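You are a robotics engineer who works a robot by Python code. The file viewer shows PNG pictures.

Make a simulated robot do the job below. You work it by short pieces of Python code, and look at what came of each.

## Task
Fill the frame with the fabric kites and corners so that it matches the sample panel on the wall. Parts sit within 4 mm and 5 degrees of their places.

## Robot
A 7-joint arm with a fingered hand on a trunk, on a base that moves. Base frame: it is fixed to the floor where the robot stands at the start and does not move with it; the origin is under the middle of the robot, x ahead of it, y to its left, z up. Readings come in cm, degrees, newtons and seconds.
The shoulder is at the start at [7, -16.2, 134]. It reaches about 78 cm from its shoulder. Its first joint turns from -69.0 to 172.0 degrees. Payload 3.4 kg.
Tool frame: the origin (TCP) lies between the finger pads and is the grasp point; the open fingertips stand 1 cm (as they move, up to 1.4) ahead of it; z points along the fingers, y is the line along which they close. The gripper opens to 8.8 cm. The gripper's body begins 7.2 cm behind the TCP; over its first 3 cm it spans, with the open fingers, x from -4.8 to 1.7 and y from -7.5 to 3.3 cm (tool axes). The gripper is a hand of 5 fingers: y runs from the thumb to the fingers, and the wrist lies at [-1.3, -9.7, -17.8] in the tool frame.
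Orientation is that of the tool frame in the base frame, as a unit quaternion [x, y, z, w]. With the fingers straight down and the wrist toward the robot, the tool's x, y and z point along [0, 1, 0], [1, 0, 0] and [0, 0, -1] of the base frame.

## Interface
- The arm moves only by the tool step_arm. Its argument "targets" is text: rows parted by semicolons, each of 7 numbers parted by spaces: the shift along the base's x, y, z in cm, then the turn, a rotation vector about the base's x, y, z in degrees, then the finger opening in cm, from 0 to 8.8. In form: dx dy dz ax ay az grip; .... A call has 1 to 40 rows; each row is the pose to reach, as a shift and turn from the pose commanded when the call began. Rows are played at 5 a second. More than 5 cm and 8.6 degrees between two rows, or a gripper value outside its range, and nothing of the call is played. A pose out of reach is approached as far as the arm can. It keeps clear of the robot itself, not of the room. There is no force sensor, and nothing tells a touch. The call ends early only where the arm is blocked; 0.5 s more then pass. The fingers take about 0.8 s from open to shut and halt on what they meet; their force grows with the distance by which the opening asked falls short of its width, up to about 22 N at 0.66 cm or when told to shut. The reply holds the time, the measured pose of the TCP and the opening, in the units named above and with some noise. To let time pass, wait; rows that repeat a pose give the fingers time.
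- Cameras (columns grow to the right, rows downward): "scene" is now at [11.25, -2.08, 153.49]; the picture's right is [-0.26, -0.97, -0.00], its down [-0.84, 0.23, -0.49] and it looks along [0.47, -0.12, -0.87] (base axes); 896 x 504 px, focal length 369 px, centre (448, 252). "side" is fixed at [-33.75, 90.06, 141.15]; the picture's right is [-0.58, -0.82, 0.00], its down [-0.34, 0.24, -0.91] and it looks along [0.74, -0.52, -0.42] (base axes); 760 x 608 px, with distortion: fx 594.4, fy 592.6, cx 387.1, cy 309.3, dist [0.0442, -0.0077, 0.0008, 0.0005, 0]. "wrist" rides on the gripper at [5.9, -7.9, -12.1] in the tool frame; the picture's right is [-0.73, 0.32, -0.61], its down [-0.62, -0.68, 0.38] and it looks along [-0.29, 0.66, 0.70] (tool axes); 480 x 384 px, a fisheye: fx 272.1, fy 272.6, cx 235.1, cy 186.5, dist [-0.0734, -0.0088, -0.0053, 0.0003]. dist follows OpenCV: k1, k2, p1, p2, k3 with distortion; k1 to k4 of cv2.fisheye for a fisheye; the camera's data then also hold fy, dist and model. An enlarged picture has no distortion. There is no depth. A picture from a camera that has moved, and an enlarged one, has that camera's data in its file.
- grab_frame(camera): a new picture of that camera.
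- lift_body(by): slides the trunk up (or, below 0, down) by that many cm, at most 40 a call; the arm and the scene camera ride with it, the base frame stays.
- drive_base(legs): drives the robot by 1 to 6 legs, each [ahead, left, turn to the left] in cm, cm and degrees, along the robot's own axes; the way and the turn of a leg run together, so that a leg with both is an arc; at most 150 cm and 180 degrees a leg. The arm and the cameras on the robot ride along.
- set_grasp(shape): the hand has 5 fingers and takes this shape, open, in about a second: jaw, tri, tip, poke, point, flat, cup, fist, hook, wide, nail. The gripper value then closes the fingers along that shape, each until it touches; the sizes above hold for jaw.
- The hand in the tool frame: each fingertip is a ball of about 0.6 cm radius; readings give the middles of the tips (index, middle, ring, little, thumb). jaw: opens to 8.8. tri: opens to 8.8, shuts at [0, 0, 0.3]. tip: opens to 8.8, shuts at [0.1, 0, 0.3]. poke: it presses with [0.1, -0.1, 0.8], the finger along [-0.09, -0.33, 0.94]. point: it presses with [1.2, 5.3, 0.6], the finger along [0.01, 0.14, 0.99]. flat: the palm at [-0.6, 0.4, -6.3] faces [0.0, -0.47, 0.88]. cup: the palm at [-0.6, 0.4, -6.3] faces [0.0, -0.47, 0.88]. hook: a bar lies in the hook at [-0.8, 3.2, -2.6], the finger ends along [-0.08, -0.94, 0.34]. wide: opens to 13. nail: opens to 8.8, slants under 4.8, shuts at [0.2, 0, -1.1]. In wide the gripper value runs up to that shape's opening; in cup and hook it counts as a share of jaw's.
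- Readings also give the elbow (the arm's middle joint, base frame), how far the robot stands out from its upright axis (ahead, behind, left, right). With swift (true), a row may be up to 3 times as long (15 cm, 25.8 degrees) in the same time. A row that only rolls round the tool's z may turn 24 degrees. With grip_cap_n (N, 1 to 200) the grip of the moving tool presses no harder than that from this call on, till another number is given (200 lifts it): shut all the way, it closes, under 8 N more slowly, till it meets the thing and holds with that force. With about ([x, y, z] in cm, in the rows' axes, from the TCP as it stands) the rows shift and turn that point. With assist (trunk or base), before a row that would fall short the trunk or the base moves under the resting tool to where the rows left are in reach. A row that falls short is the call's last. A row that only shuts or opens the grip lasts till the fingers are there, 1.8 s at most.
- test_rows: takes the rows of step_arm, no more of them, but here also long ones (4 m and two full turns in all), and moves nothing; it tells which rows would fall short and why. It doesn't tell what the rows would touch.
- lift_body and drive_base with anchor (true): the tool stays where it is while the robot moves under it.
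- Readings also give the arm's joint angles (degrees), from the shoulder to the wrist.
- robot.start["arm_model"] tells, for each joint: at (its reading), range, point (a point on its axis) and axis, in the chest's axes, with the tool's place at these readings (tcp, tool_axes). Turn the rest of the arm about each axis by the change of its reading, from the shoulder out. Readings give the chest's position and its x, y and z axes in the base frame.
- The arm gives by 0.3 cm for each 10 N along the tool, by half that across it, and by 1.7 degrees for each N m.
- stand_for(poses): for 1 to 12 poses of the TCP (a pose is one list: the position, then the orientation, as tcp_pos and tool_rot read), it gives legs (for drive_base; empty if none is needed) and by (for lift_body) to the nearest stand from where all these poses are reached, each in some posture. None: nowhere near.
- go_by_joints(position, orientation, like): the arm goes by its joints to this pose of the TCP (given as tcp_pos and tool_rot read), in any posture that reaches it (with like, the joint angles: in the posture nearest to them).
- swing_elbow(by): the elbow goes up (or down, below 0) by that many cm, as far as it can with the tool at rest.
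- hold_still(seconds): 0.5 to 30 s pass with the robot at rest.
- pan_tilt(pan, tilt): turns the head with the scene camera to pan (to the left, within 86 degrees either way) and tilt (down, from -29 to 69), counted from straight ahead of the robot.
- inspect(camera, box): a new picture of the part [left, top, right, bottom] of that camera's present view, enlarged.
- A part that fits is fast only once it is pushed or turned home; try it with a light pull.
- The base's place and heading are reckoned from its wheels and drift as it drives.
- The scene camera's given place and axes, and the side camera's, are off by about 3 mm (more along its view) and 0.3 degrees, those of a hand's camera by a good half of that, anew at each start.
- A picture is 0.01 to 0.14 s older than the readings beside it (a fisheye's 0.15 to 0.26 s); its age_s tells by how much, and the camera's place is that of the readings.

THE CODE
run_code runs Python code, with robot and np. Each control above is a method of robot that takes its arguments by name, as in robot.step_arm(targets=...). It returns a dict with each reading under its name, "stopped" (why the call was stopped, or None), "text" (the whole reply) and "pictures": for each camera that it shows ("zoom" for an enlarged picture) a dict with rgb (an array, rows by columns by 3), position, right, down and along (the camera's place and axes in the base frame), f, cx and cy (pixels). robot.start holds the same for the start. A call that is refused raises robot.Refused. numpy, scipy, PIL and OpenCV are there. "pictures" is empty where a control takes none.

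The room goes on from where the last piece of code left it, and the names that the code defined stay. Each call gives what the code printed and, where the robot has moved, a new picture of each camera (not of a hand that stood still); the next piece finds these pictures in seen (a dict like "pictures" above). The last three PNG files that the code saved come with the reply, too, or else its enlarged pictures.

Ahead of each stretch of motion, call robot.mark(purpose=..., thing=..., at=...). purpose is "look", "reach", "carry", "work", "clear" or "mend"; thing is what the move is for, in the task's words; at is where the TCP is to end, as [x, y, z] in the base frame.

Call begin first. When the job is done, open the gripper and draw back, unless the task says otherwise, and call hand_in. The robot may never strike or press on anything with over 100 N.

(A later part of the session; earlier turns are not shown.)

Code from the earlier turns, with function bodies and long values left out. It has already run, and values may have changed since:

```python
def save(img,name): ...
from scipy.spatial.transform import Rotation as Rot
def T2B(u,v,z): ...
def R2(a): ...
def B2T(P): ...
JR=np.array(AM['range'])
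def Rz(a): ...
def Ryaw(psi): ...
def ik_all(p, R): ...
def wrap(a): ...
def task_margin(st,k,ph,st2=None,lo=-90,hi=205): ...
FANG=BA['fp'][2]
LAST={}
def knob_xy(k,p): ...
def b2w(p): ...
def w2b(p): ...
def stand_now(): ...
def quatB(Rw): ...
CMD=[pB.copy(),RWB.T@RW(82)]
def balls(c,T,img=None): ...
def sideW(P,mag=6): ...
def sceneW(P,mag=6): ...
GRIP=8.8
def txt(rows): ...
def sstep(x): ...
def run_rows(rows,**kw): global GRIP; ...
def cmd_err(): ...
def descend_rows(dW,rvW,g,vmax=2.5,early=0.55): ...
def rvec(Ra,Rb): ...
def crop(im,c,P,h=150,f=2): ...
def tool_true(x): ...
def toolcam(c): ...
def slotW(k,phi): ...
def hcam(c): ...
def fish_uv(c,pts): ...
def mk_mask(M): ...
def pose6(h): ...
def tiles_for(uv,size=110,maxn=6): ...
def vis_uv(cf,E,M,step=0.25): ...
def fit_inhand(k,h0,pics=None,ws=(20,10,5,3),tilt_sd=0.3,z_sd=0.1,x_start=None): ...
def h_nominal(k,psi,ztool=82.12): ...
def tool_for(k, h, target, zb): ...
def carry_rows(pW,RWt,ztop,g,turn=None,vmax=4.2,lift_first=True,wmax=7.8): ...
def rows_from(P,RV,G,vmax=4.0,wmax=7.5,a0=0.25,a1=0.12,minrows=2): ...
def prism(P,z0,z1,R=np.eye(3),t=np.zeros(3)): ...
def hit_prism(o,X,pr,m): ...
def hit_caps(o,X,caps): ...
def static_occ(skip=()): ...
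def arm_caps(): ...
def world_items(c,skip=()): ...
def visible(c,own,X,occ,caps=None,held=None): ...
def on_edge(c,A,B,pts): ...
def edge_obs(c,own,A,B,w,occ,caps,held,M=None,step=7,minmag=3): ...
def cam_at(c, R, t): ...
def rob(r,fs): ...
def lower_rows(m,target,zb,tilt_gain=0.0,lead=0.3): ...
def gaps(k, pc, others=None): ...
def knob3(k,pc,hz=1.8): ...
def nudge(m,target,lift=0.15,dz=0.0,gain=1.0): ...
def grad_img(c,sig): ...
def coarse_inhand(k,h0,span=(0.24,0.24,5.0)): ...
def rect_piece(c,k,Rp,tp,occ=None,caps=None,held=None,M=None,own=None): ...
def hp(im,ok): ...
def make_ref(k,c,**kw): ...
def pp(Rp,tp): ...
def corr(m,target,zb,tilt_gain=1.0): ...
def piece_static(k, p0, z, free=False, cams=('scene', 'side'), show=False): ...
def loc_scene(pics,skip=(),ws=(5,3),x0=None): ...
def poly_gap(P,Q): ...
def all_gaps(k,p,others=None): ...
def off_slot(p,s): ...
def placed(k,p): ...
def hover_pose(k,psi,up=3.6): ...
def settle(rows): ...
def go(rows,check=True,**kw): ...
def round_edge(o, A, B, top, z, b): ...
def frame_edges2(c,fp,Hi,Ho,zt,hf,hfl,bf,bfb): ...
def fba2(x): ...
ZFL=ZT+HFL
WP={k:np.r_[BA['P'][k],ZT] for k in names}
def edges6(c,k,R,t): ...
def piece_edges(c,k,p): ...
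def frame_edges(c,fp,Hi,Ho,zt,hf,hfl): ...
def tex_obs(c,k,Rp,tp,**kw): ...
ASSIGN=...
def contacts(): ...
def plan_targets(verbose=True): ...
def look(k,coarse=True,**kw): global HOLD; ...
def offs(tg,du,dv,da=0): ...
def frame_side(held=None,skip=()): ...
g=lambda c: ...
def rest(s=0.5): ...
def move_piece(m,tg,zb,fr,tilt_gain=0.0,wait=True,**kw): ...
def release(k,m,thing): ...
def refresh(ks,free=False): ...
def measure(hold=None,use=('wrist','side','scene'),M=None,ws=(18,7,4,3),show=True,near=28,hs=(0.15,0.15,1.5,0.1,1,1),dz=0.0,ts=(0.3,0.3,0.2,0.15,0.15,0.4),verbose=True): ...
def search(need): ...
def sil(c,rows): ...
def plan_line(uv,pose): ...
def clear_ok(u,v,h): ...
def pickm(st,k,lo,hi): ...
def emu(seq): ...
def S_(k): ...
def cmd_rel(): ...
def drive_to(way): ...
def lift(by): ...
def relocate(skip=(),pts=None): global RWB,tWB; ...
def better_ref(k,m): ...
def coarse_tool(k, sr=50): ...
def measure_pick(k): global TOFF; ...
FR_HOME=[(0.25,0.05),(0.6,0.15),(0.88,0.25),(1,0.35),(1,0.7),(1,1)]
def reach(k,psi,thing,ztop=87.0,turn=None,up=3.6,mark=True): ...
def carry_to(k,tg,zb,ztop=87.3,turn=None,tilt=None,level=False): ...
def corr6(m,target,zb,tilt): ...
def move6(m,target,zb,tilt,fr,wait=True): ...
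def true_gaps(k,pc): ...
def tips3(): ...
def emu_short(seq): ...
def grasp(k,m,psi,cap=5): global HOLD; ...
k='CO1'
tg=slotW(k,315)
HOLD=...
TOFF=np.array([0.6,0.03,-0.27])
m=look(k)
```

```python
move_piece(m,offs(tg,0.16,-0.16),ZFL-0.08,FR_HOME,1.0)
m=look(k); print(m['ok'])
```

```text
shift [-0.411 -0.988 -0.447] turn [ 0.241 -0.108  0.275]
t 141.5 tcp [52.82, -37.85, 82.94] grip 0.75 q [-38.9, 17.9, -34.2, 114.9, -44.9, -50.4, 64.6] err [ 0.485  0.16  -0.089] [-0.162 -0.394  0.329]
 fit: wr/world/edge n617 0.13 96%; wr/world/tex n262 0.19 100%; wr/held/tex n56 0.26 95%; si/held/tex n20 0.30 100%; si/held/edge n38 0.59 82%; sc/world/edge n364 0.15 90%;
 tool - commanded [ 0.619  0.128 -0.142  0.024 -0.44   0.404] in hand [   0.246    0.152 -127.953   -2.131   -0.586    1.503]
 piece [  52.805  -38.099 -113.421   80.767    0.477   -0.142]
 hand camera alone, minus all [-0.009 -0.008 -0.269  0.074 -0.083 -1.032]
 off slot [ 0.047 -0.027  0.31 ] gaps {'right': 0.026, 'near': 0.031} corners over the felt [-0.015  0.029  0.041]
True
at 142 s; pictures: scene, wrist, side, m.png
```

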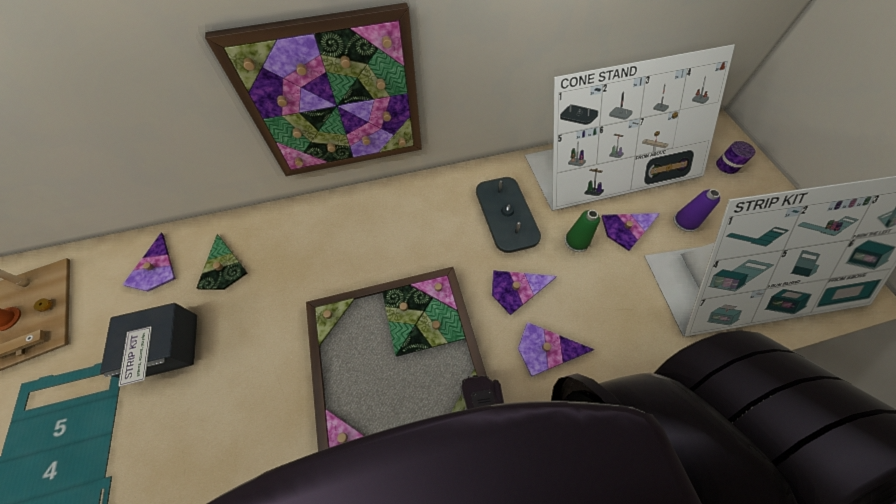

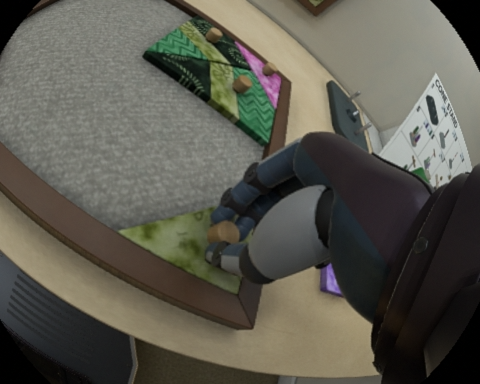

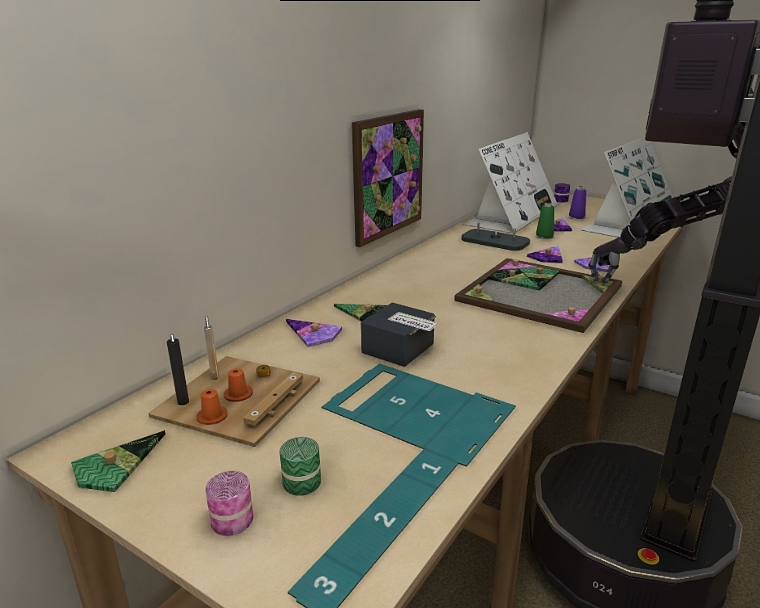

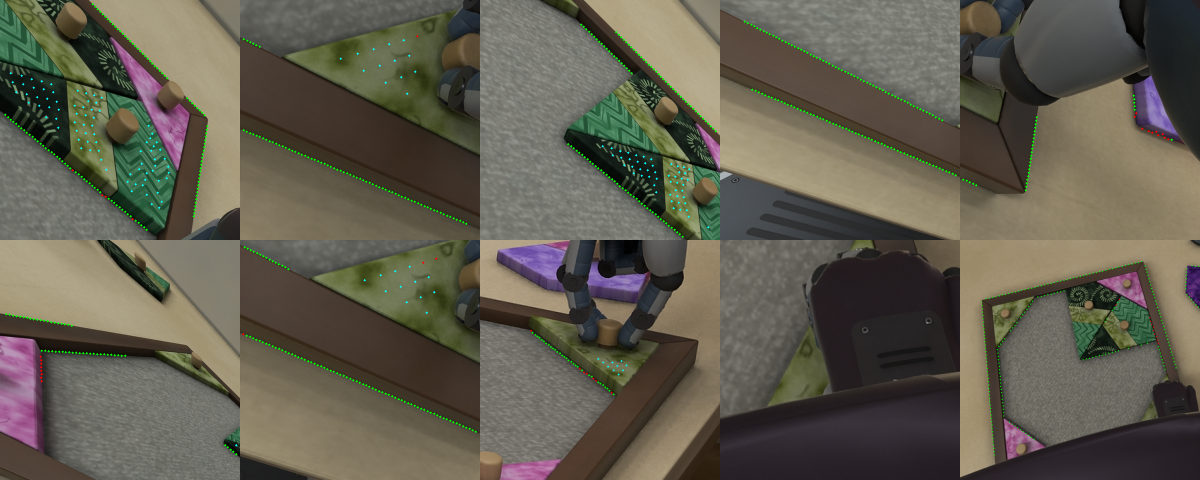

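```python
release(k,m,'olive corner')
st=stand_now(); print(st)
for q in ('PB2','PA1','PA2'):
    print(q,B2T(WP[q][:2])[0,:2],task_margin(st,q,ASSIGN[q]),wrap(slotW(q,ASSIGN[q])[2]-WP[q][2]))
y=(RWB@CMD[1])[:,1]; print('psi now',wrap(np.degrees(np.arctan2(y[1],y[0]))-FANG-90))
```

```text
CO1 [  52.776  -38.085 -113.571   80.749   -0.      -0.   ] n [13] med 0.08
 after letting go [ 0.024 -0.05   0.16 ] {'right': 0.056, 'near': 0.023}
(np.float64(46.91474046236892), np.float64(15.982808925682162), np.float64(0.18162328872921307), np.float64(135.21))
PB2 [72.704 40.891] (np.float64(32.6), np.float64(120.0), 69) -51.32565254581823
PA1 [71.485 55.02 ] (np.float64(29.8), np.float64(80.0), 56) -24.176460167606365
PA2 [102.436  62.995] (np.float64(-50.0), np.float64(-90.0), 58) 148.2157815296016
psi now -7.163438867231548
at 144 s; pictures: scene, wrist, side, 908_zoom.png, 910_zoom.png, 911_zoom.png
```

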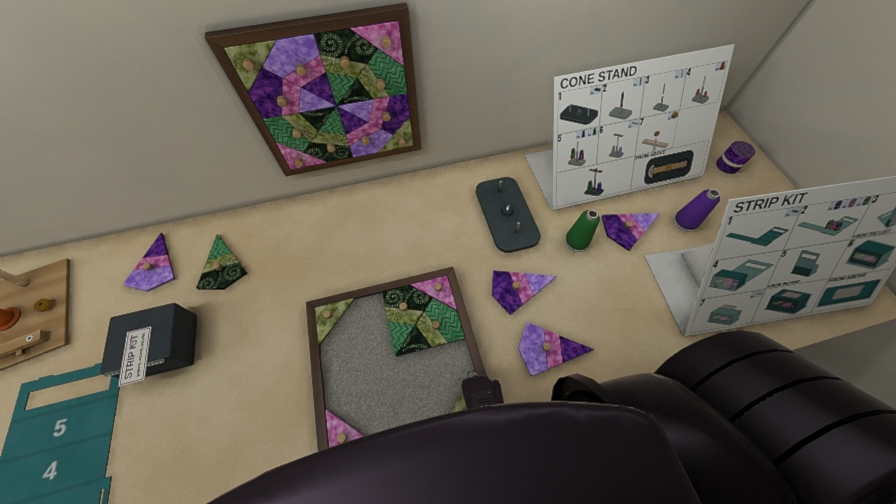

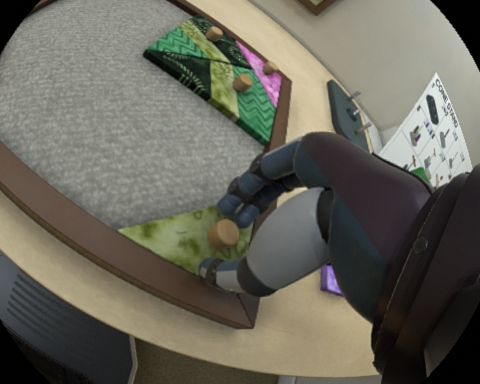

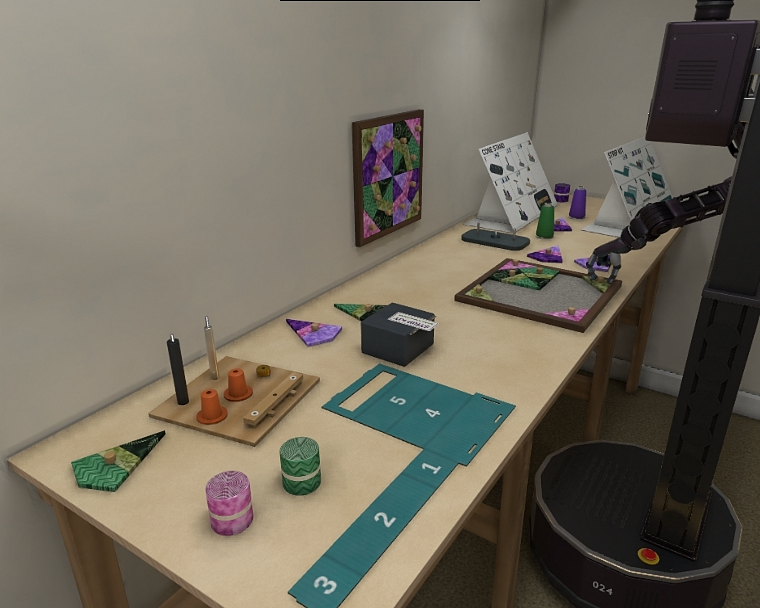

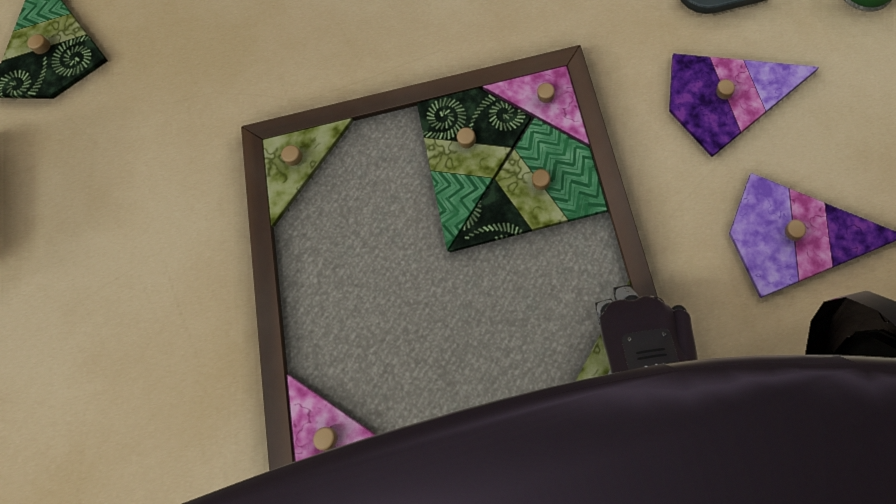

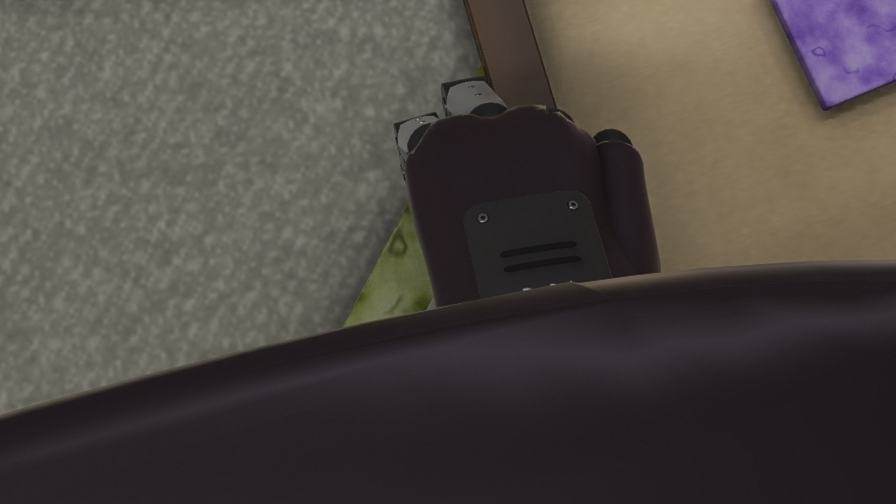

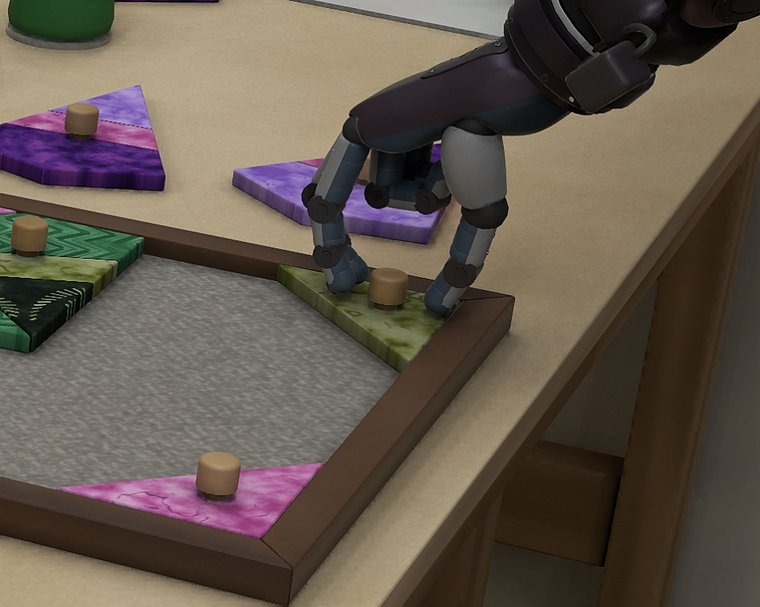

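```python
print(robot.start['arm_model'])
print(B2T(b2w(LAST['elbow'])))
```

```text
{'at': [37.29, 120.21, -83.53, 124.53, -124.59, 7.19, -141.98], 'range': [[-66.0, 170.0], [-23.0, 147.0], [-147.0, 147.0], [2.0, 144.0], [-164.0, 164.0], [-81.0, 81.0], [-172.0, 172.0]], 'point': [[7.07, -9.18, 0.02], [7.07, -15.83, 0.04], [4.24, -23.83, 3.77], [-0.61, -43.93, 10.72], [5.3, -46.13, 4.55], [17.28, -44.78, -8.48], [20.59, -44.79, -12.88]], 'axis': [[0.0, -1.0, 0.0025], [-0.7959, -0.0015, -0.6054], [-0.3047, -0.8632, 0.4026], [0.7318, 0.0584, 0.679], [0.6749, 0.076, -0.734], [-0.4933, 0.7862, -0.3722], [0.601, -0.0013, -0.7993]], 'slides': [False, False, False, False, False, False, False], 'tcp': [26.95, -43.56, -26.28], 'tool_axes': [[-0.0013, 1.0, -0.0026], [1.0, 0.0013, -0.0011], [-0.0011, -0.0026, -1.0]]}
[[ 70.873   6.302 110.37 ]]
at 144 s; pictures: none, as the robot has not moved
```

```python
def elbows(st,uv,z,psi):
    u,v,h,zs=st; d=R2(-(90+h))@(np.array(uv[:2])-[u,v])
    q,el,ok=ik_all(np.array([[d[0],d[1],z-zs]]),Ryaw(psi-h)[None]); q=q[0]; el=el[0]
    m=np.minimum(q-JR[:,0],JR[:,1]-q).min(1); E=np.c_[el[:,:2]@R2(90+h).T+[u,v],el[:,2]+zs]
    return ok[0],q,E,m
kb=B2T(knob_xy('PA2',WP['PA2']))[0,:2]; print(kb)
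st=stand_now()
for zs,z,psi in ((135.2,96,-85),(135.2,88,-85),(135.2,82.1,-85),(130,82.1,-85),(125,82.1,-85),(125,82.1,-70),(125,82.1,-100)):
    ok,q,E,mg=elbows((*st[:3],zs),kb,z,psi); print(zs,z,psi,ok)
    if ok:
        for j in np.where(mg>0)[0][::3]: print('   ',q[j].round(0),E[j].round(0),mg[j].round(0))
s0=(*st[:3],135.2); s1=(*st[:3],125.2)
print(emu_short([(s0,(57,37),88,-7),(s0,(70,50),91,-15),(s0,(90,60),96,-50),(s0,kb,96,-85),(s1,kb,86,-85),(s1,kb,82,-85)]))
```

```text
[102.046  62.932]
135.2 96 -85 True
    [  87.   54. -145.   58.   73.  -45.  114.] [ 87.  43. 132.] 2.0
    [  76.   59. -120.   58.   61.  -54.  109.] [ 88.  40. 129.] 27.0
    [ 60.  61. -90.  58.  49. -62. 103.] [ 88.  38. 127.] 19.0
    [ 45.  59. -60.  58.  37. -68.  95.] [ 88.  37. 123.] 13.0
    [ 34.  54. -35.  58.  24. -73.  87.] [ 87.  36. 120.] 8.0
    [ 29.  46. -15.  58.  12. -76.  78.] [ 85.  36. 117.] 5.0
    [ 27.  38.   2.  58.  -1. -77.  68.] [ 82.  37. 115.] 4.0
    [ 29.  31.  17.  58. -15. -76.  58.] [ 79.  38. 114.] 5.0
    [ 33.  23.  32.  58. -27. -72.  49.] [ 76.  40. 113.] 9.0
    [ 38.  17.  46.  58. -40. -67.  41.] [ 74.  43. 114.] 14.0
    [ 45.  12.  60.  58. -52. -60.  33.] [ 72.  45. 115.] 21.0
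    [ 52.   9.  75.  58. -64. -52.  27.] [ 70.  47. 117.] 29.0
    [ 60.   8.  90.  58. -76. -43.  23.] [ 70.  49. 120.] 31.0
    [ 68.   9. 105.  58. -90. -34.  21.] [ 70.  51. 123.] 32.0
    [  76.   12.  120.   58. -108.  -25.   24.] [ 72.  52. 127.] 27.0
    [  83.   17.  134.   58. -137.  -17.   39.] [ 74.  52. 130.] 13.0
135.2 88 -85 True
    [  66.   41. -147.   32.   95.  -35.  104.] [ 82.  45. 123.] 0.0
    [  62.   44. -126.   32.   78.  -40.  104.] [ 83.  43. 123.] 21.0
    [  56.   46. -105.   32.   63.  -45.  101.] [ 83.  42. 122.] 30.0
    [ 50.  47. -83.  32.  48. -50.  97.] [ 83.  41. 120.] 30.0
    [ 44.  45. -61.  32.  34. -53.  92.] [ 83.  40. 119.] 28.0
    [ 39.  42. -40.  32.  21. -56.  86.] [ 82.  40. 118.] 25.0
    [ 36.  38. -21.  32.   7. -57.  80.] [ 81.  40. 117.] 24.0
    [ 35.  34.  -2.  32.  -7. -57.  73.] [ 80.  40. 116.] 24.0
    [ 35.  29.  15.  32. -20. -56.  67.] [ 78.  41. 115.] 25.0
    [ 37.  25.  31.  32. -34. -53.  61.] [ 77.  42. 115.] 28.0
    [ 40.  22.  47.  32. -48. -50.  56.] [ 76.  43. 115.] 30.0
    [ 44.  19.  63.  32. -62. -45.  52.] [ 75.  44. 116.] 30.0
    [ 49.  18.  79.  32. -78. -40.  49.] [ 75.  45. 117.] 30.0
    [ 54.  17.  95.  32. -94. -35.  48.] [ 75.  46. 118.] 30.0
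    [  58.   18.  111.   32. -114.  -30.   51.] [ 75.  47. 119.] 30.0
    [  62.   21.  127.   32. -137.  -25.   57.] [ 76.  47. 121.] 20.0
135.2 82.1 -85 False
130 82.1 -85 True
    [  63.   40. -145.   27.   98.  -35.  101.] [ 81.  44. 117.] 2.0
    [  60.   42. -125.   27.   81.  -39.  101.] [ 82.  43. 116.] 22.0
    [  55.   44. -104.   27.   65.  -44.   98.] [ 82.  43. 116.] 25.0
    [ 49.  44. -83.  27.  50. -47.  95.] [ 82.  42. 115.] 25.0
    [ 44.  43. -62.  27.  35. -51.  91.] [ 82.  41. 114.] 25.0
    [ 40.  41. -41.  27.  21. -53.  85.] [ 81.  41. 113.] 25.0
    [ 38.  37. -22.  27.   7. -54.  80.] [ 81.  41. 112.] 25.0
    [ 37.  34.  -4.  27.  -7. -54.  74.] [ 80.  41. 111.] 25.0
    [ 37.  30.  13.  27. -21. -53.  68.] [ 79.  41. 110.] 25.0
    [ 39.  26.  30.  27. -35. -51.  63.] [ 78.  42. 110.] 25.0
    [ 41.  23.  47.  27. -50. -47.  59.] [ 77.  43. 111.] 25.0
    [ 45.  21.  63.  27. -65. -44.  55.] [ 76.  44. 111.] 25.0
    [ 49.  20.  79.  27. -80. -39.  53.] [ 76.  45. 112.] 25.0
    [ 53.  19.  95.  27. -98. -35.  53.] [ 76.  45. 113.] 25.0
    [  57.   20.  112.   27. -117.  -30.   56.] [ 76.  46. 114.] 25.0
    [  60.   22.  128.   27. -140.  -27.   62.] [ 76.  46. 115.] 19.0
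125 82.1 -85 True
    [  79.   48. -147.   49.   80.  -39.  113.] [ 85.  44. 118.] 0.0
    [  71.   53. -124.   49.   67.  -47.  110.] [ 86.  42. 117.] 23.0
    [ 60.  56. -99.  49.  54. -54. 105.] [ 87.  40. 115.] 27.0
    [ 48.  55. -72.  49.  41. -60.  98.] [ 86.  39. 112.] 21.0
    [ 38.  52. -48.  49.  29. -65.  91.] [ 86.  38. 110.] 16.0
    [ 32.  46. -26.  49.  16. -68.  83.] [ 84.  37. 108.] 13.0
    [ 29.  40.  -8.  49.   3. -69.  74.] [ 82.  37. 105.] 12.0
    [ 29.  33.   9.  49. -10. -69.  66.] [ 80.  38. 104.] 12.0
    [ 32.  26.  24.  49. -23. -66.  57.] [ 77.  40. 103.] 15.0
    [ 36.  20.  40.  49. -36. -62.  49.] [ 75.  41. 103.] 19.0
    [ 41.  16.  55.  49. -48. -57.  42.] [ 73.  43. 104.] 24.0
    [ 47.  13.  70.  49. -61. -50.  37.] [ 72.  45. 106.] 31.0
    [ 54.  11.  85.  49. -74. -43.  32.] [ 71.  47. 108.] 34.0
    [ 61.  11. 100.  49. -89. -35.  31.] [ 71.  49. 110.] 34.0
    [  68.   14.  115.   49. -107.  -27.   33.] [ 72.  50. 113.] 32.0
    [  74.   17.  130.   49. -132.  -20.   43.] [ 74.  50. 115.] 17.0
125 82.1 -70 True
    [  80.   54. -144.   56.   65.  -32.  111.] [ 87.  42. 119.] 3.0
    [  69.   59. -119.   56.   56.  -40.  103.] [ 88.  40. 117.] 28.0
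    [ 54.  61. -90.  56.  46. -47.  95.] [ 88.  37. 115.] 34.0
    [ 40.  59. -61.  56.  36. -53.  86.] [ 88.  36. 112.] 28.0
    [ 29.  54. -36.  56.  26. -58.  77.] [ 87.  35. 109.] 23.0
    [ 24.  47. -16.  56.  16. -61.  67.] [ 85.  35. 106.] 20.0
    [ 23.  39.   2.  56.   5. -63.  57.] [ 82.  35. 104.] 18.0
    [ 24.  32.  17.  56.  -6. -63.  47.] [ 80.  36. 103.] 18.0
    [ 28.  25.  32.  56. -17. -61.  36.] [ 77.  38. 102.] 20.0
    [ 33.  19.  46.  56. -27. -57.  27.] [ 74.  40. 102.] 24.0
    [ 39.  14.  60.  56. -38. -52.  17.] [ 72.  43. 103.] 29.0
    [ 47.  11.  75.  56. -48. -46.   9.] [ 71.  45. 105.] 34.0
    [ 54.  10.  90.  56. -57. -39.   0.] [ 71.  47. 108.] 33.0
    [ 62.  11. 105.  56. -67. -31.  -7.] [ 71.  49. 111.] 34.0
    [ 70.  14. 120.  56. -76. -23. -13.] [ 72.  50. 113.] 27.0
    [ 76.  19. 134.  56. -88. -14. -17.] [ 74.  50. 116.] 13.0
125 82.1 -100 True
    [  73.   44. -142.   37.   92.  -50.  112.] [ 83.  45. 116.] 5.0
    [  68.   47. -120.   37.   76.  -56.  111.] [ 84.  44. 115.] 25.0
    [ 61.  49. -98.  37.  60. -61. 108.] [ 84.  43. 114.] 20.0
    [ 53.  48. -75.  37.  45. -66. 104.] [ 84.  42. 112.] 15.0
    [ 46.  46. -52.  37.  30. -70.  99.] [ 83.  41. 110.] 11.0
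    [ 41.  42. -32.  37.  15. -72.  93.] [ 82.  41. 109.] 9.0
    [ 39.  37. -13.  37.   0. -73.  87.] [ 81.  41. 107.] 8.0
    [ 38.  32.   5.  37. -15. -72.  80.] [ 79.  41. 106.] 9.0
    [ 39.  27.  21.  37. -30. -70.  75.] [ 78.  42. 106.] 11.0
    [ 42.  23.  37.  37. -45. -66.  69.] [ 76.  44. 106.] 15.0
    [ 46.  19.  53.  37. -60. -61.  65.] [ 75.  45. 107.] 20.0
    [ 51.  17.  69.  37. -76. -56.  63.] [ 74.  46. 108.] 25.0
    [ 56.  15.  85.  37. -92. -50.  62.] [ 74.  47. 109.] 31.0
    [  62.   16.  101.   37. -110.  -44.   63.] [ 74.  48. 111.] 35.0
    [  67.   17.  116.   37. -131.  -38.   68.] [ 74.  49. 112.] 31.0
    [  71.   20.  132.   37. -154.  -35.   76.] [ 75.  49. 114.] 10.0
every row is in reach
at 144 s; pictures: scene, wrist, side
```

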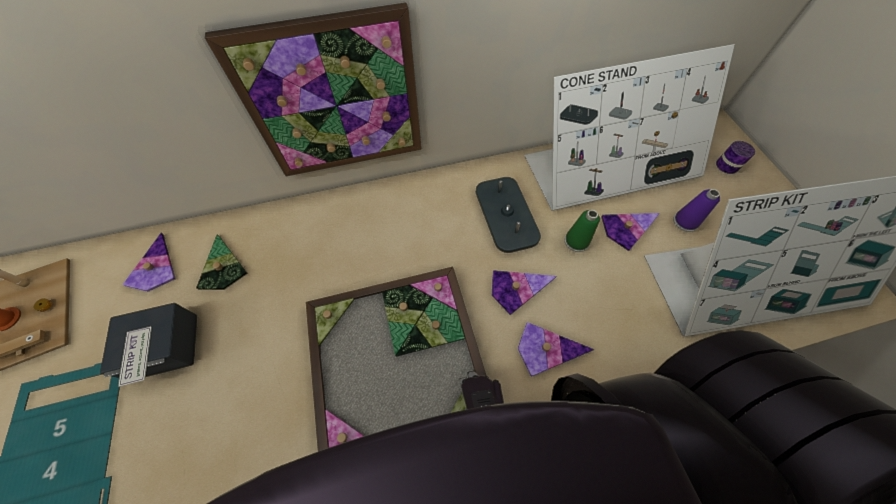

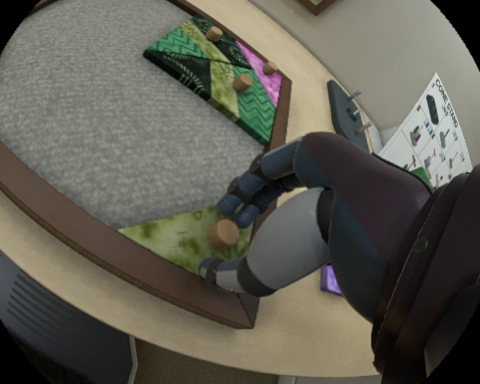

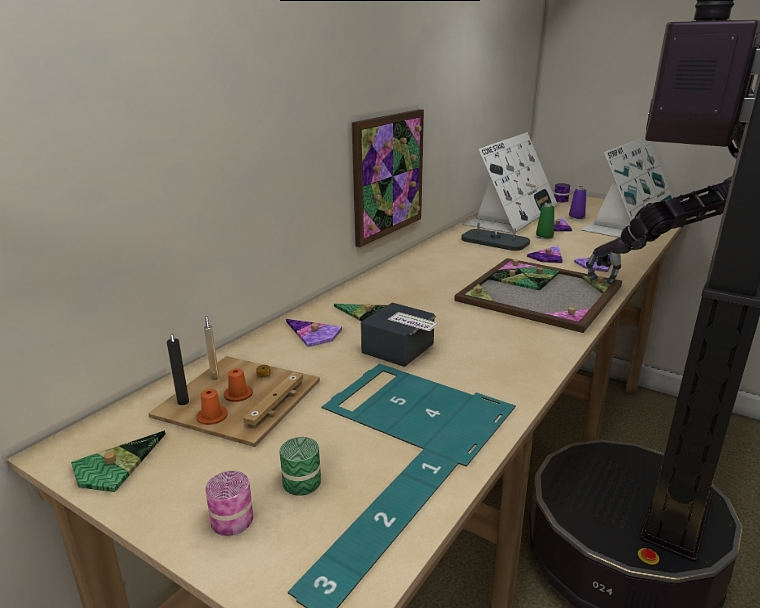

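```python
from scipy.interpolate import PchipInterpolator
def psi_now():
    y=(RWB@CMD[1])[:,1]; return wrap(np.degrees(np.arctan2(y[1],y[0]))-FANG-90)
def path_rows(via,pE,RE,psiE,g,psi0=None,vmax=4.2,wmax=7.8):
    # via: (u,v,z,psi) in the table frame; pE,RE: commanded end pose (world)
    p0=b2w(CMD[0]); R0=RWB@CMD[1]; a0=psi_now() if psi0 is None else psi0
    K=np.array([np.r_[p0,a0]]+[np.r_[T2B(u,v,z)-TOFF,a] for u,v,z,a in via]+[np.r_[pE,psiE]])
    s=np.r_[0,np.cumsum(np.maximum(np.linalg.norm(np.diff(K[:,:3],axis=0),axis=1),abs(np.diff(K[:,3]))*vmax/wmax))]
    ss=np.linspace(0,s[-1],500); X=PchipInterpolator(s,K)(ss)
    yaw=X[:,3]-a0; rest_=Rot.from_matrix(RE@R0.T@Rz(-yaw[-1])).as_rotvec(); e=ss/s[-1]
    RV=np.degrees((Rot.from_rotvec(e[:,None]*(RWB.T@rest_))*Rot.from_rotvec(np.radians(yaw)[:,None]*[0,0,1.])).as_rotvec())
    return rows_from((X[:,:3]-p0)@RWB,RV,GRIP+(g-GRIP)*np.clip((e-0.1)*2,0,1),vmax=vmax,wmax=wmax)
k='PA2'; psi=-85
p=piece_static(k,WP[k],WP[k][3]); print(p-WP[k] if len(WP[k])==6 else p[:4]-WP[k][:4])
TOFF=np.array([0.55,0.05,-0.27])
c=B2T(b2w(CMD[0])+TOFF)[0]; print(c)
pH,RH=hover_pose(k,psi,13.6)
rows=path_rows([(c[0],c[1],85.2,-7.2),(c[0]+2.2,c[1]+3,87.8,-8),(66,46,91,-14),(78,55,94.5,-32),(90,61,95.7,-58)],pH-TOFF,RH,psi,3.2)
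print(len(rows)); print(np.c_[B2T(b2w(CMD[0])+rows[:,:3]@RWB.T+TOFF),rows[:,3:]].round(1))
print(robot.test_rows(targets=txt(rows))['text'][:300])
s0=stand_now(); print(emu_short([(s0,(57,37),88,-7),(s0,(70,50),91,-15),(s0,(90,60),96,-50),(s0,kb,96,-85),(s0,(90,60),96,-45),(s0,(72,52),90,10),(s0,(52,43),86,63),(s0,(52,43),82.8,63),(s0,(72.6,41),86,90),(s0,(72.6,41),82,90)]))
```

```text
PA2 [ 95.84  -72.643 -59.477  79.936  -0.005  -0.007] n [99, 54] med 0.12
[-0.023 -0.036 -0.031 -0.001]
[54.858 34.964 82.759]
22
[[ 54.9  35.   83.4   0.    0.   -0.    2.8]
 [ 54.9  35.   85.    0.    0.1  -0.    2.8]
 [ 55.8  36.3  86.8   0.1   0.1  -0.4   2.8]
 [ 57.8  38.8  88.2   0.1   0.2  -1.2   2.8]
 [ 60.5  41.5  89.4   0.1   0.3  -2.7   2.9]
 [ 63.5  44.   90.3   0.2   0.4  -4.8   2.9]
 [ 66.6  46.5  91.2   0.2   0.5  -7.4   3. ]
 [ 69.6  48.9  92.2   0.2   0.6 -11.    3. ]
 [ 72.6  51.3  93.2   0.2   0.7 -15.6   3.1]
 [ 75.8  53.6  94.1   0.2   0.9 -21.    3.1]
 [ 79.2  55.7  94.7   0.2   1.  -27.    3.2]
 [ 82.6  57.7  95.2   0.1   1.1 -34.1   3.2]
 [ 85.9  59.4  95.5   0.1   1.2 -41.6   3.2]
 [ 89.1  60.7  95.7  -0.    1.3 -48.9   3.2]
 [ 92.1  61.6  95.7  -0.1   1.4 -55.5   3.2]
 [ 94.7  62.2  95.7  -0.2   1.5 -61.3   3.2]
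 [ 96.9  62.6  95.7  -0.3   1.6 -66.2   3.2]
 [ 98.7  62.8  95.7  -0.4   1.7 -70.2   3.2]
 [100.1  62.9  95.7  -0.4   1.7 -73.4   3.2]
 [101.1  62.9  95.7  -0.5   1.8 -75.7   3.2]
 [101.7  62.9  95.6  -0.5   1.8 -77.2   3.2]
 [102.   62.9  95.6  -0.5   1.8 -77.8   3.2]]
every row is in reach
fingertips at the last pose, as now bent (base frame): [[98.0, -72.5, 95.4], [96.8, -73.2, 95.4], [94.3, -71.5, 100.4], [93.4, -71.9, 100.9], [95.5, -69.2, 95.4]]
every row is in reach
at 144 s; pictures: scene, wrist, side, 916_zoom.png, 918_zoom.png, 919_zoom.png
```

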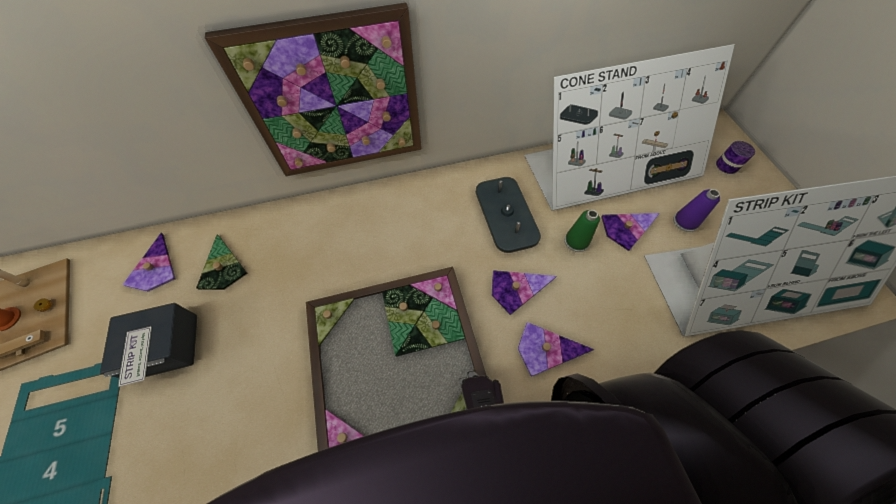

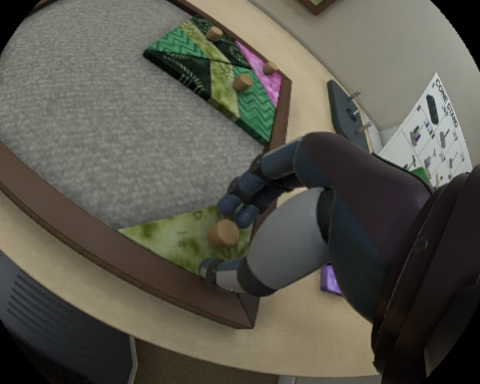

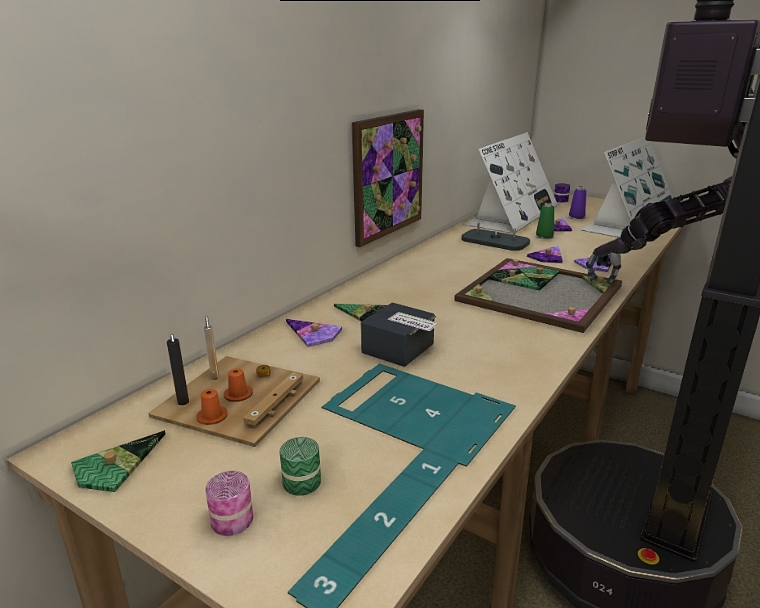

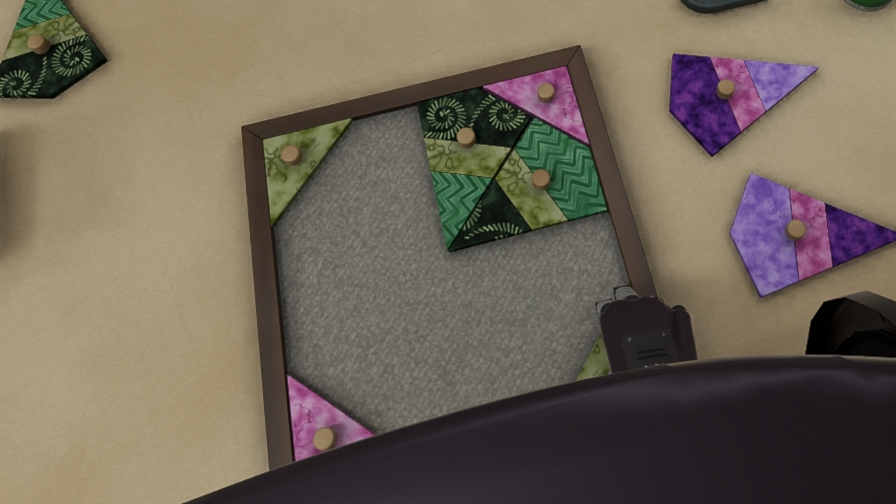

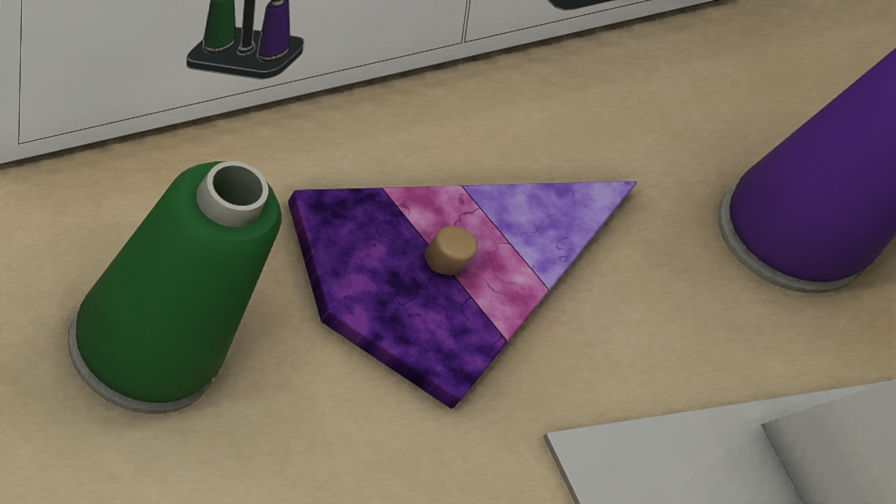

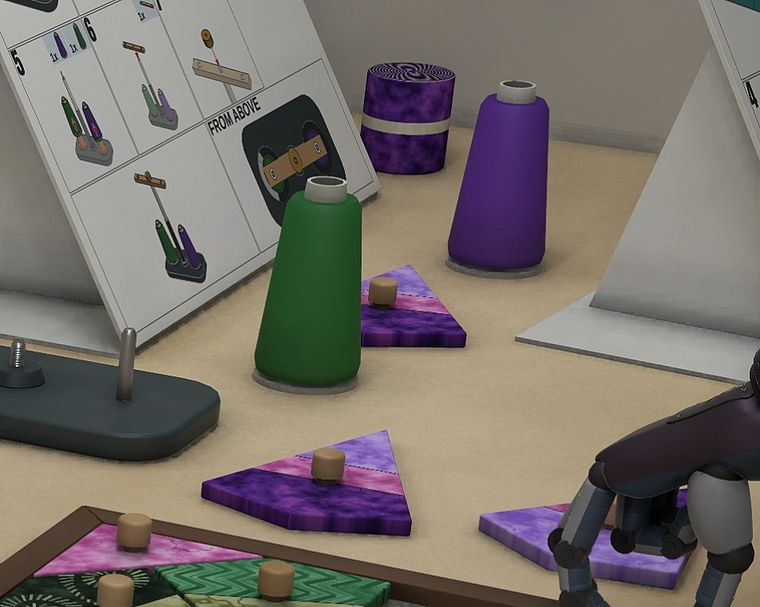

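```python
robot.mark(purpose='reach',thing='purple kite',at=[float(x) for x in w2b(pH-[0,0,13.6])])
r=go(rows); print(B2T(b2w(LAST['elbow'])),B2T(b2w(LAST['tcp_pos'])),LAST['chest position'])
save(sideW(T2B(95,63,95),4)['rgb'],'a.png'); save(sceneW(T2B(95,63,92),3)['rgb'],'b.png')
```

```text
t 148.4 tcp [96.56, -71.11, 95.51] grip 3.08 q [26.4, 38.6, 1.1, 59.7, -0.8, -77.6, 68.5] err [ 0.577  0.079 -0.397] [0.031 0.361 0.566]
[[ 82.425  36.786 114.96 ]] [[102.007  62.963  95.51 ]] [32.54, -37.8, 135.14]
at 148 s; pictures: scene, wrist, side, a.png, b.png
```

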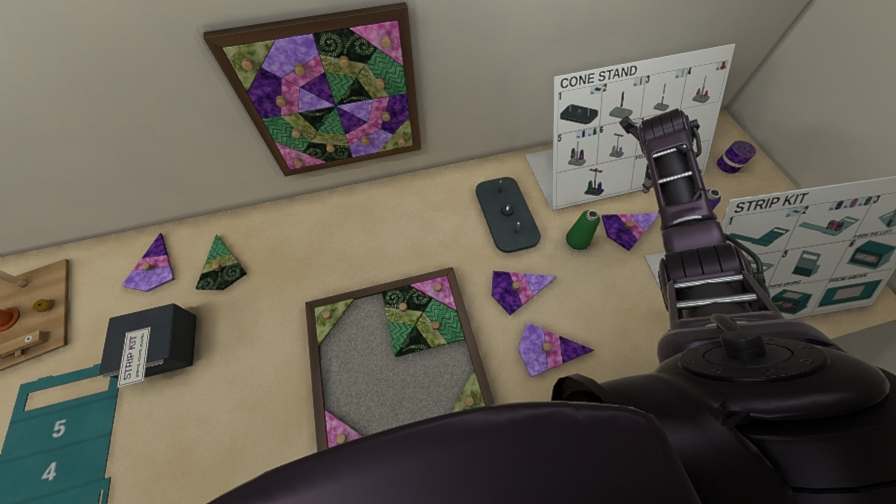

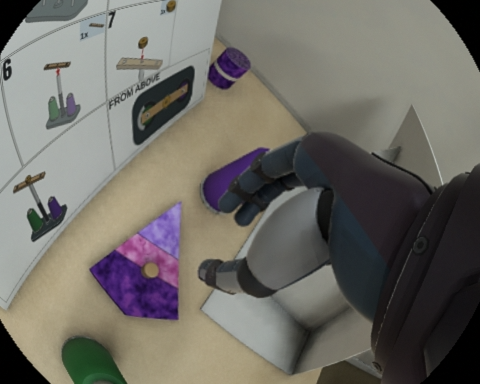

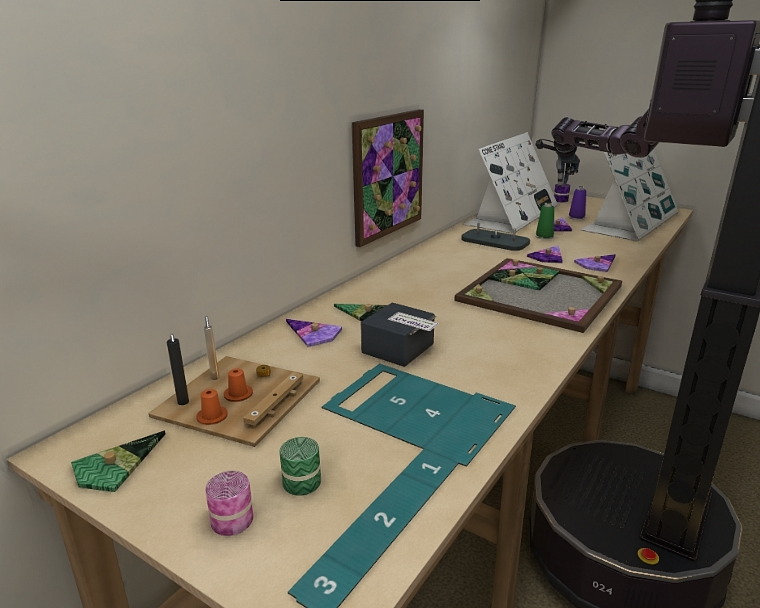

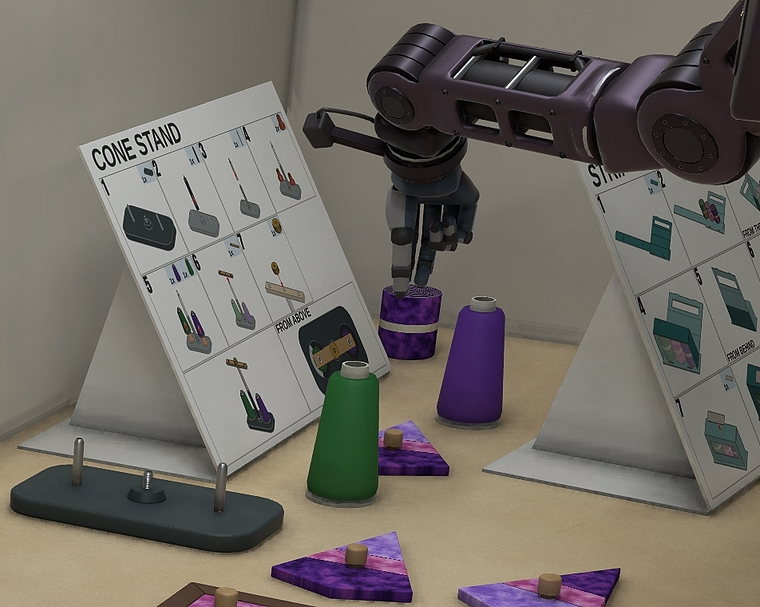

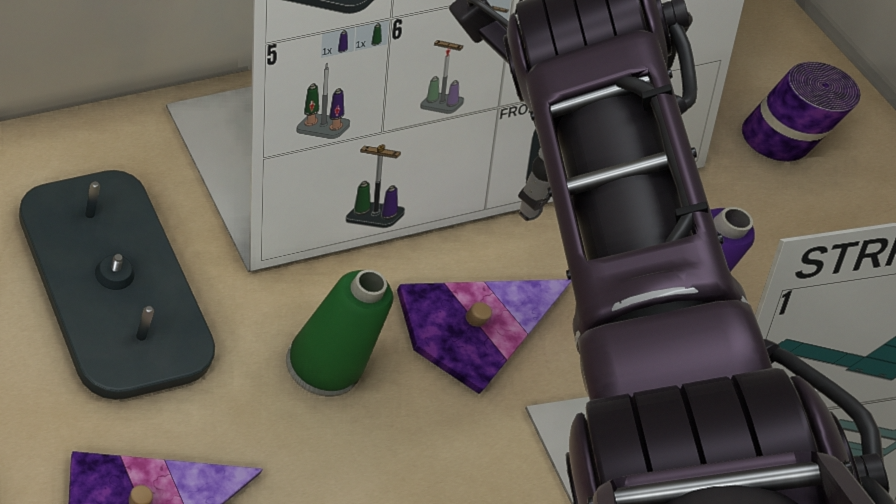

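```python
lift(-10); rest()
TOFF=RWB@cmd_err()[0]+[0.05,0.03,-0.08]; print(TOFF,cmd_err())
m=measure_pick(k); print(m['ok'])
if m['ok']: better_ref(k,m)
print(m['p']-hover_pose(k,psi,0)[0])
save(sideW(T2B(95,63,90),5)['rgb'],'a.png')
```

```text
150.2 [32.62, -37.63, 125.06] err [ 0.537  0.119 -0.107] [-0.081  0.334  0.566]
[ 0.66   0.201 -0.327] (array([ 0.607,  0.179, -0.247]), array([-0.081,  0.334,  0.566]))
 coarse [0.232 0.05  0.   ] peak 8.4
 fit: wr/world/edge n255 0.28 96%; wr/world/tex n214 0.27 96%;
 tool - commanded [ 0.92   0.235 -0.413 -0.219  0.039  0.934] in hand 
True
[0.37  0.185 3.457]
at 151 s; pictures: scene, wrist, side, m.png, a.png
```

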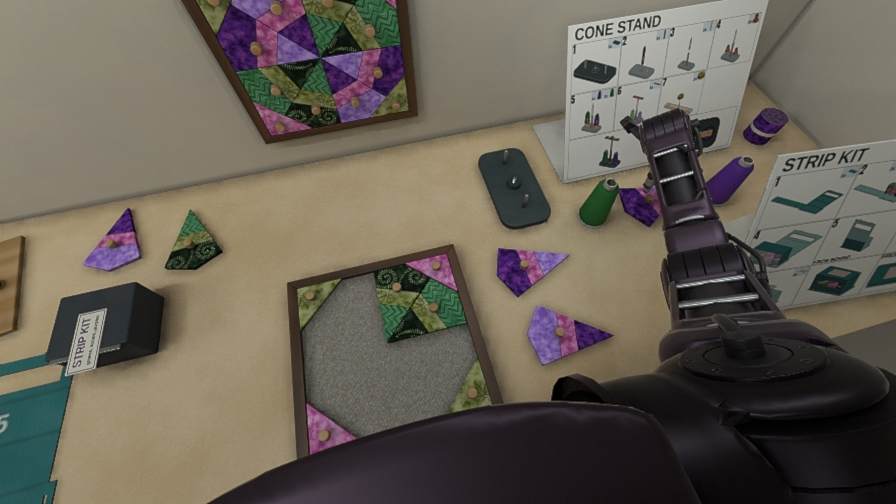

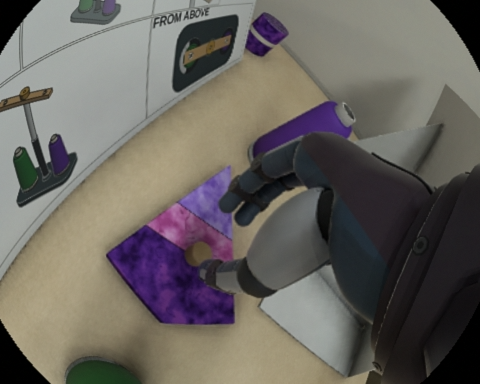

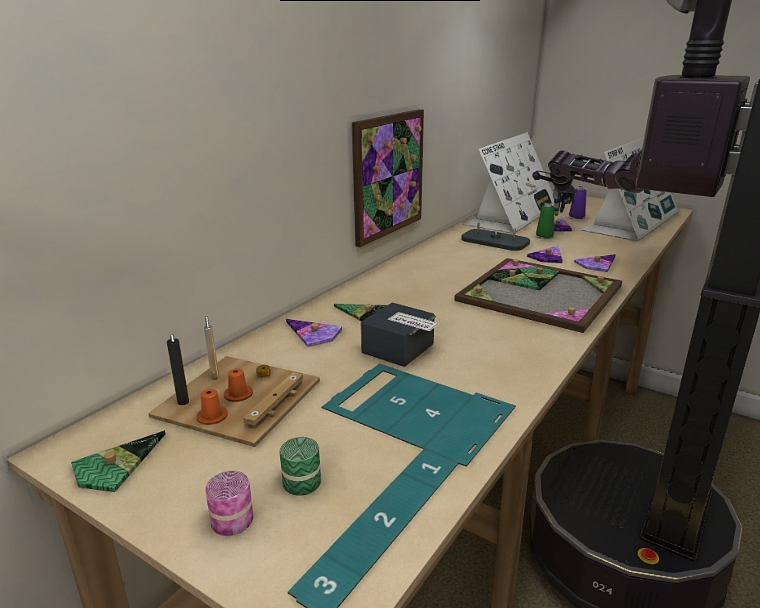

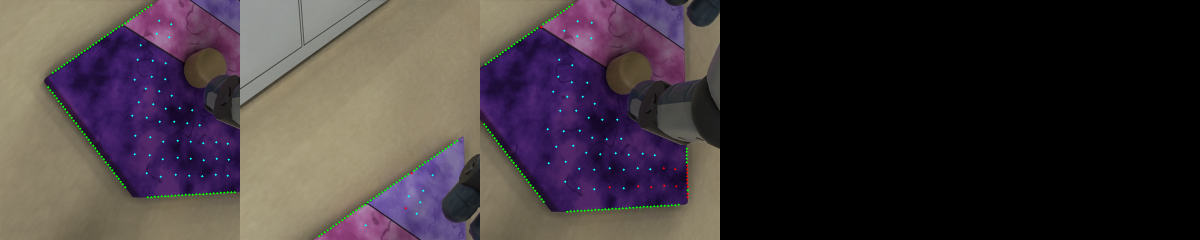

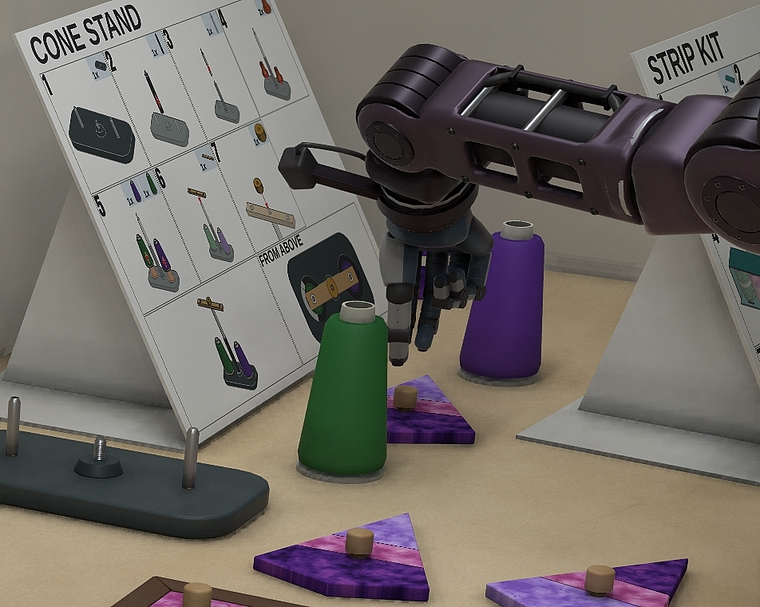

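```python
m=grasp(k,m,psi); print(m['ok'],HOLD)
save(sideW(T2B(95,63,88),5)['rgb'],'a.png')
```

```text
shift [-0.367 -0.19  -3.457] turn [ 0.22  -0.036 -0.934]
t 154.3 tcp [96.09, -71.47, 82.25] grip 0.99 q [26.0, 37.3, 0.0, 53.9, -1.9, -71.7, 71.6] err [ 0.475 -0.09  -0.201] [-0.082 -0.049  0.666]
[ 0.82  0.97  0.29 -0.78  1.    0.29  0.04 -1.15  0.23]
 fit: wr/held/tex n228 0.11 99%; wr/held/edge n84 0.23 100%;
 tool - commanded [ 0.92   0.235 -0.327 -0.    -0.    -0.   ] in hand [ 0.5   -0.047  4.831 -2.041  0.211  0.427]
 piece [ 95.822 -72.704 -59.831  80.081   0.695  -0.049]
 nominal angle 4.28
True ('PA2', array([ 0.5  , -0.047,  4.831, -2.041,  0.211,  0.427]))
at 154 s; pictures: scene, wrist, side, m.png, a.png
```

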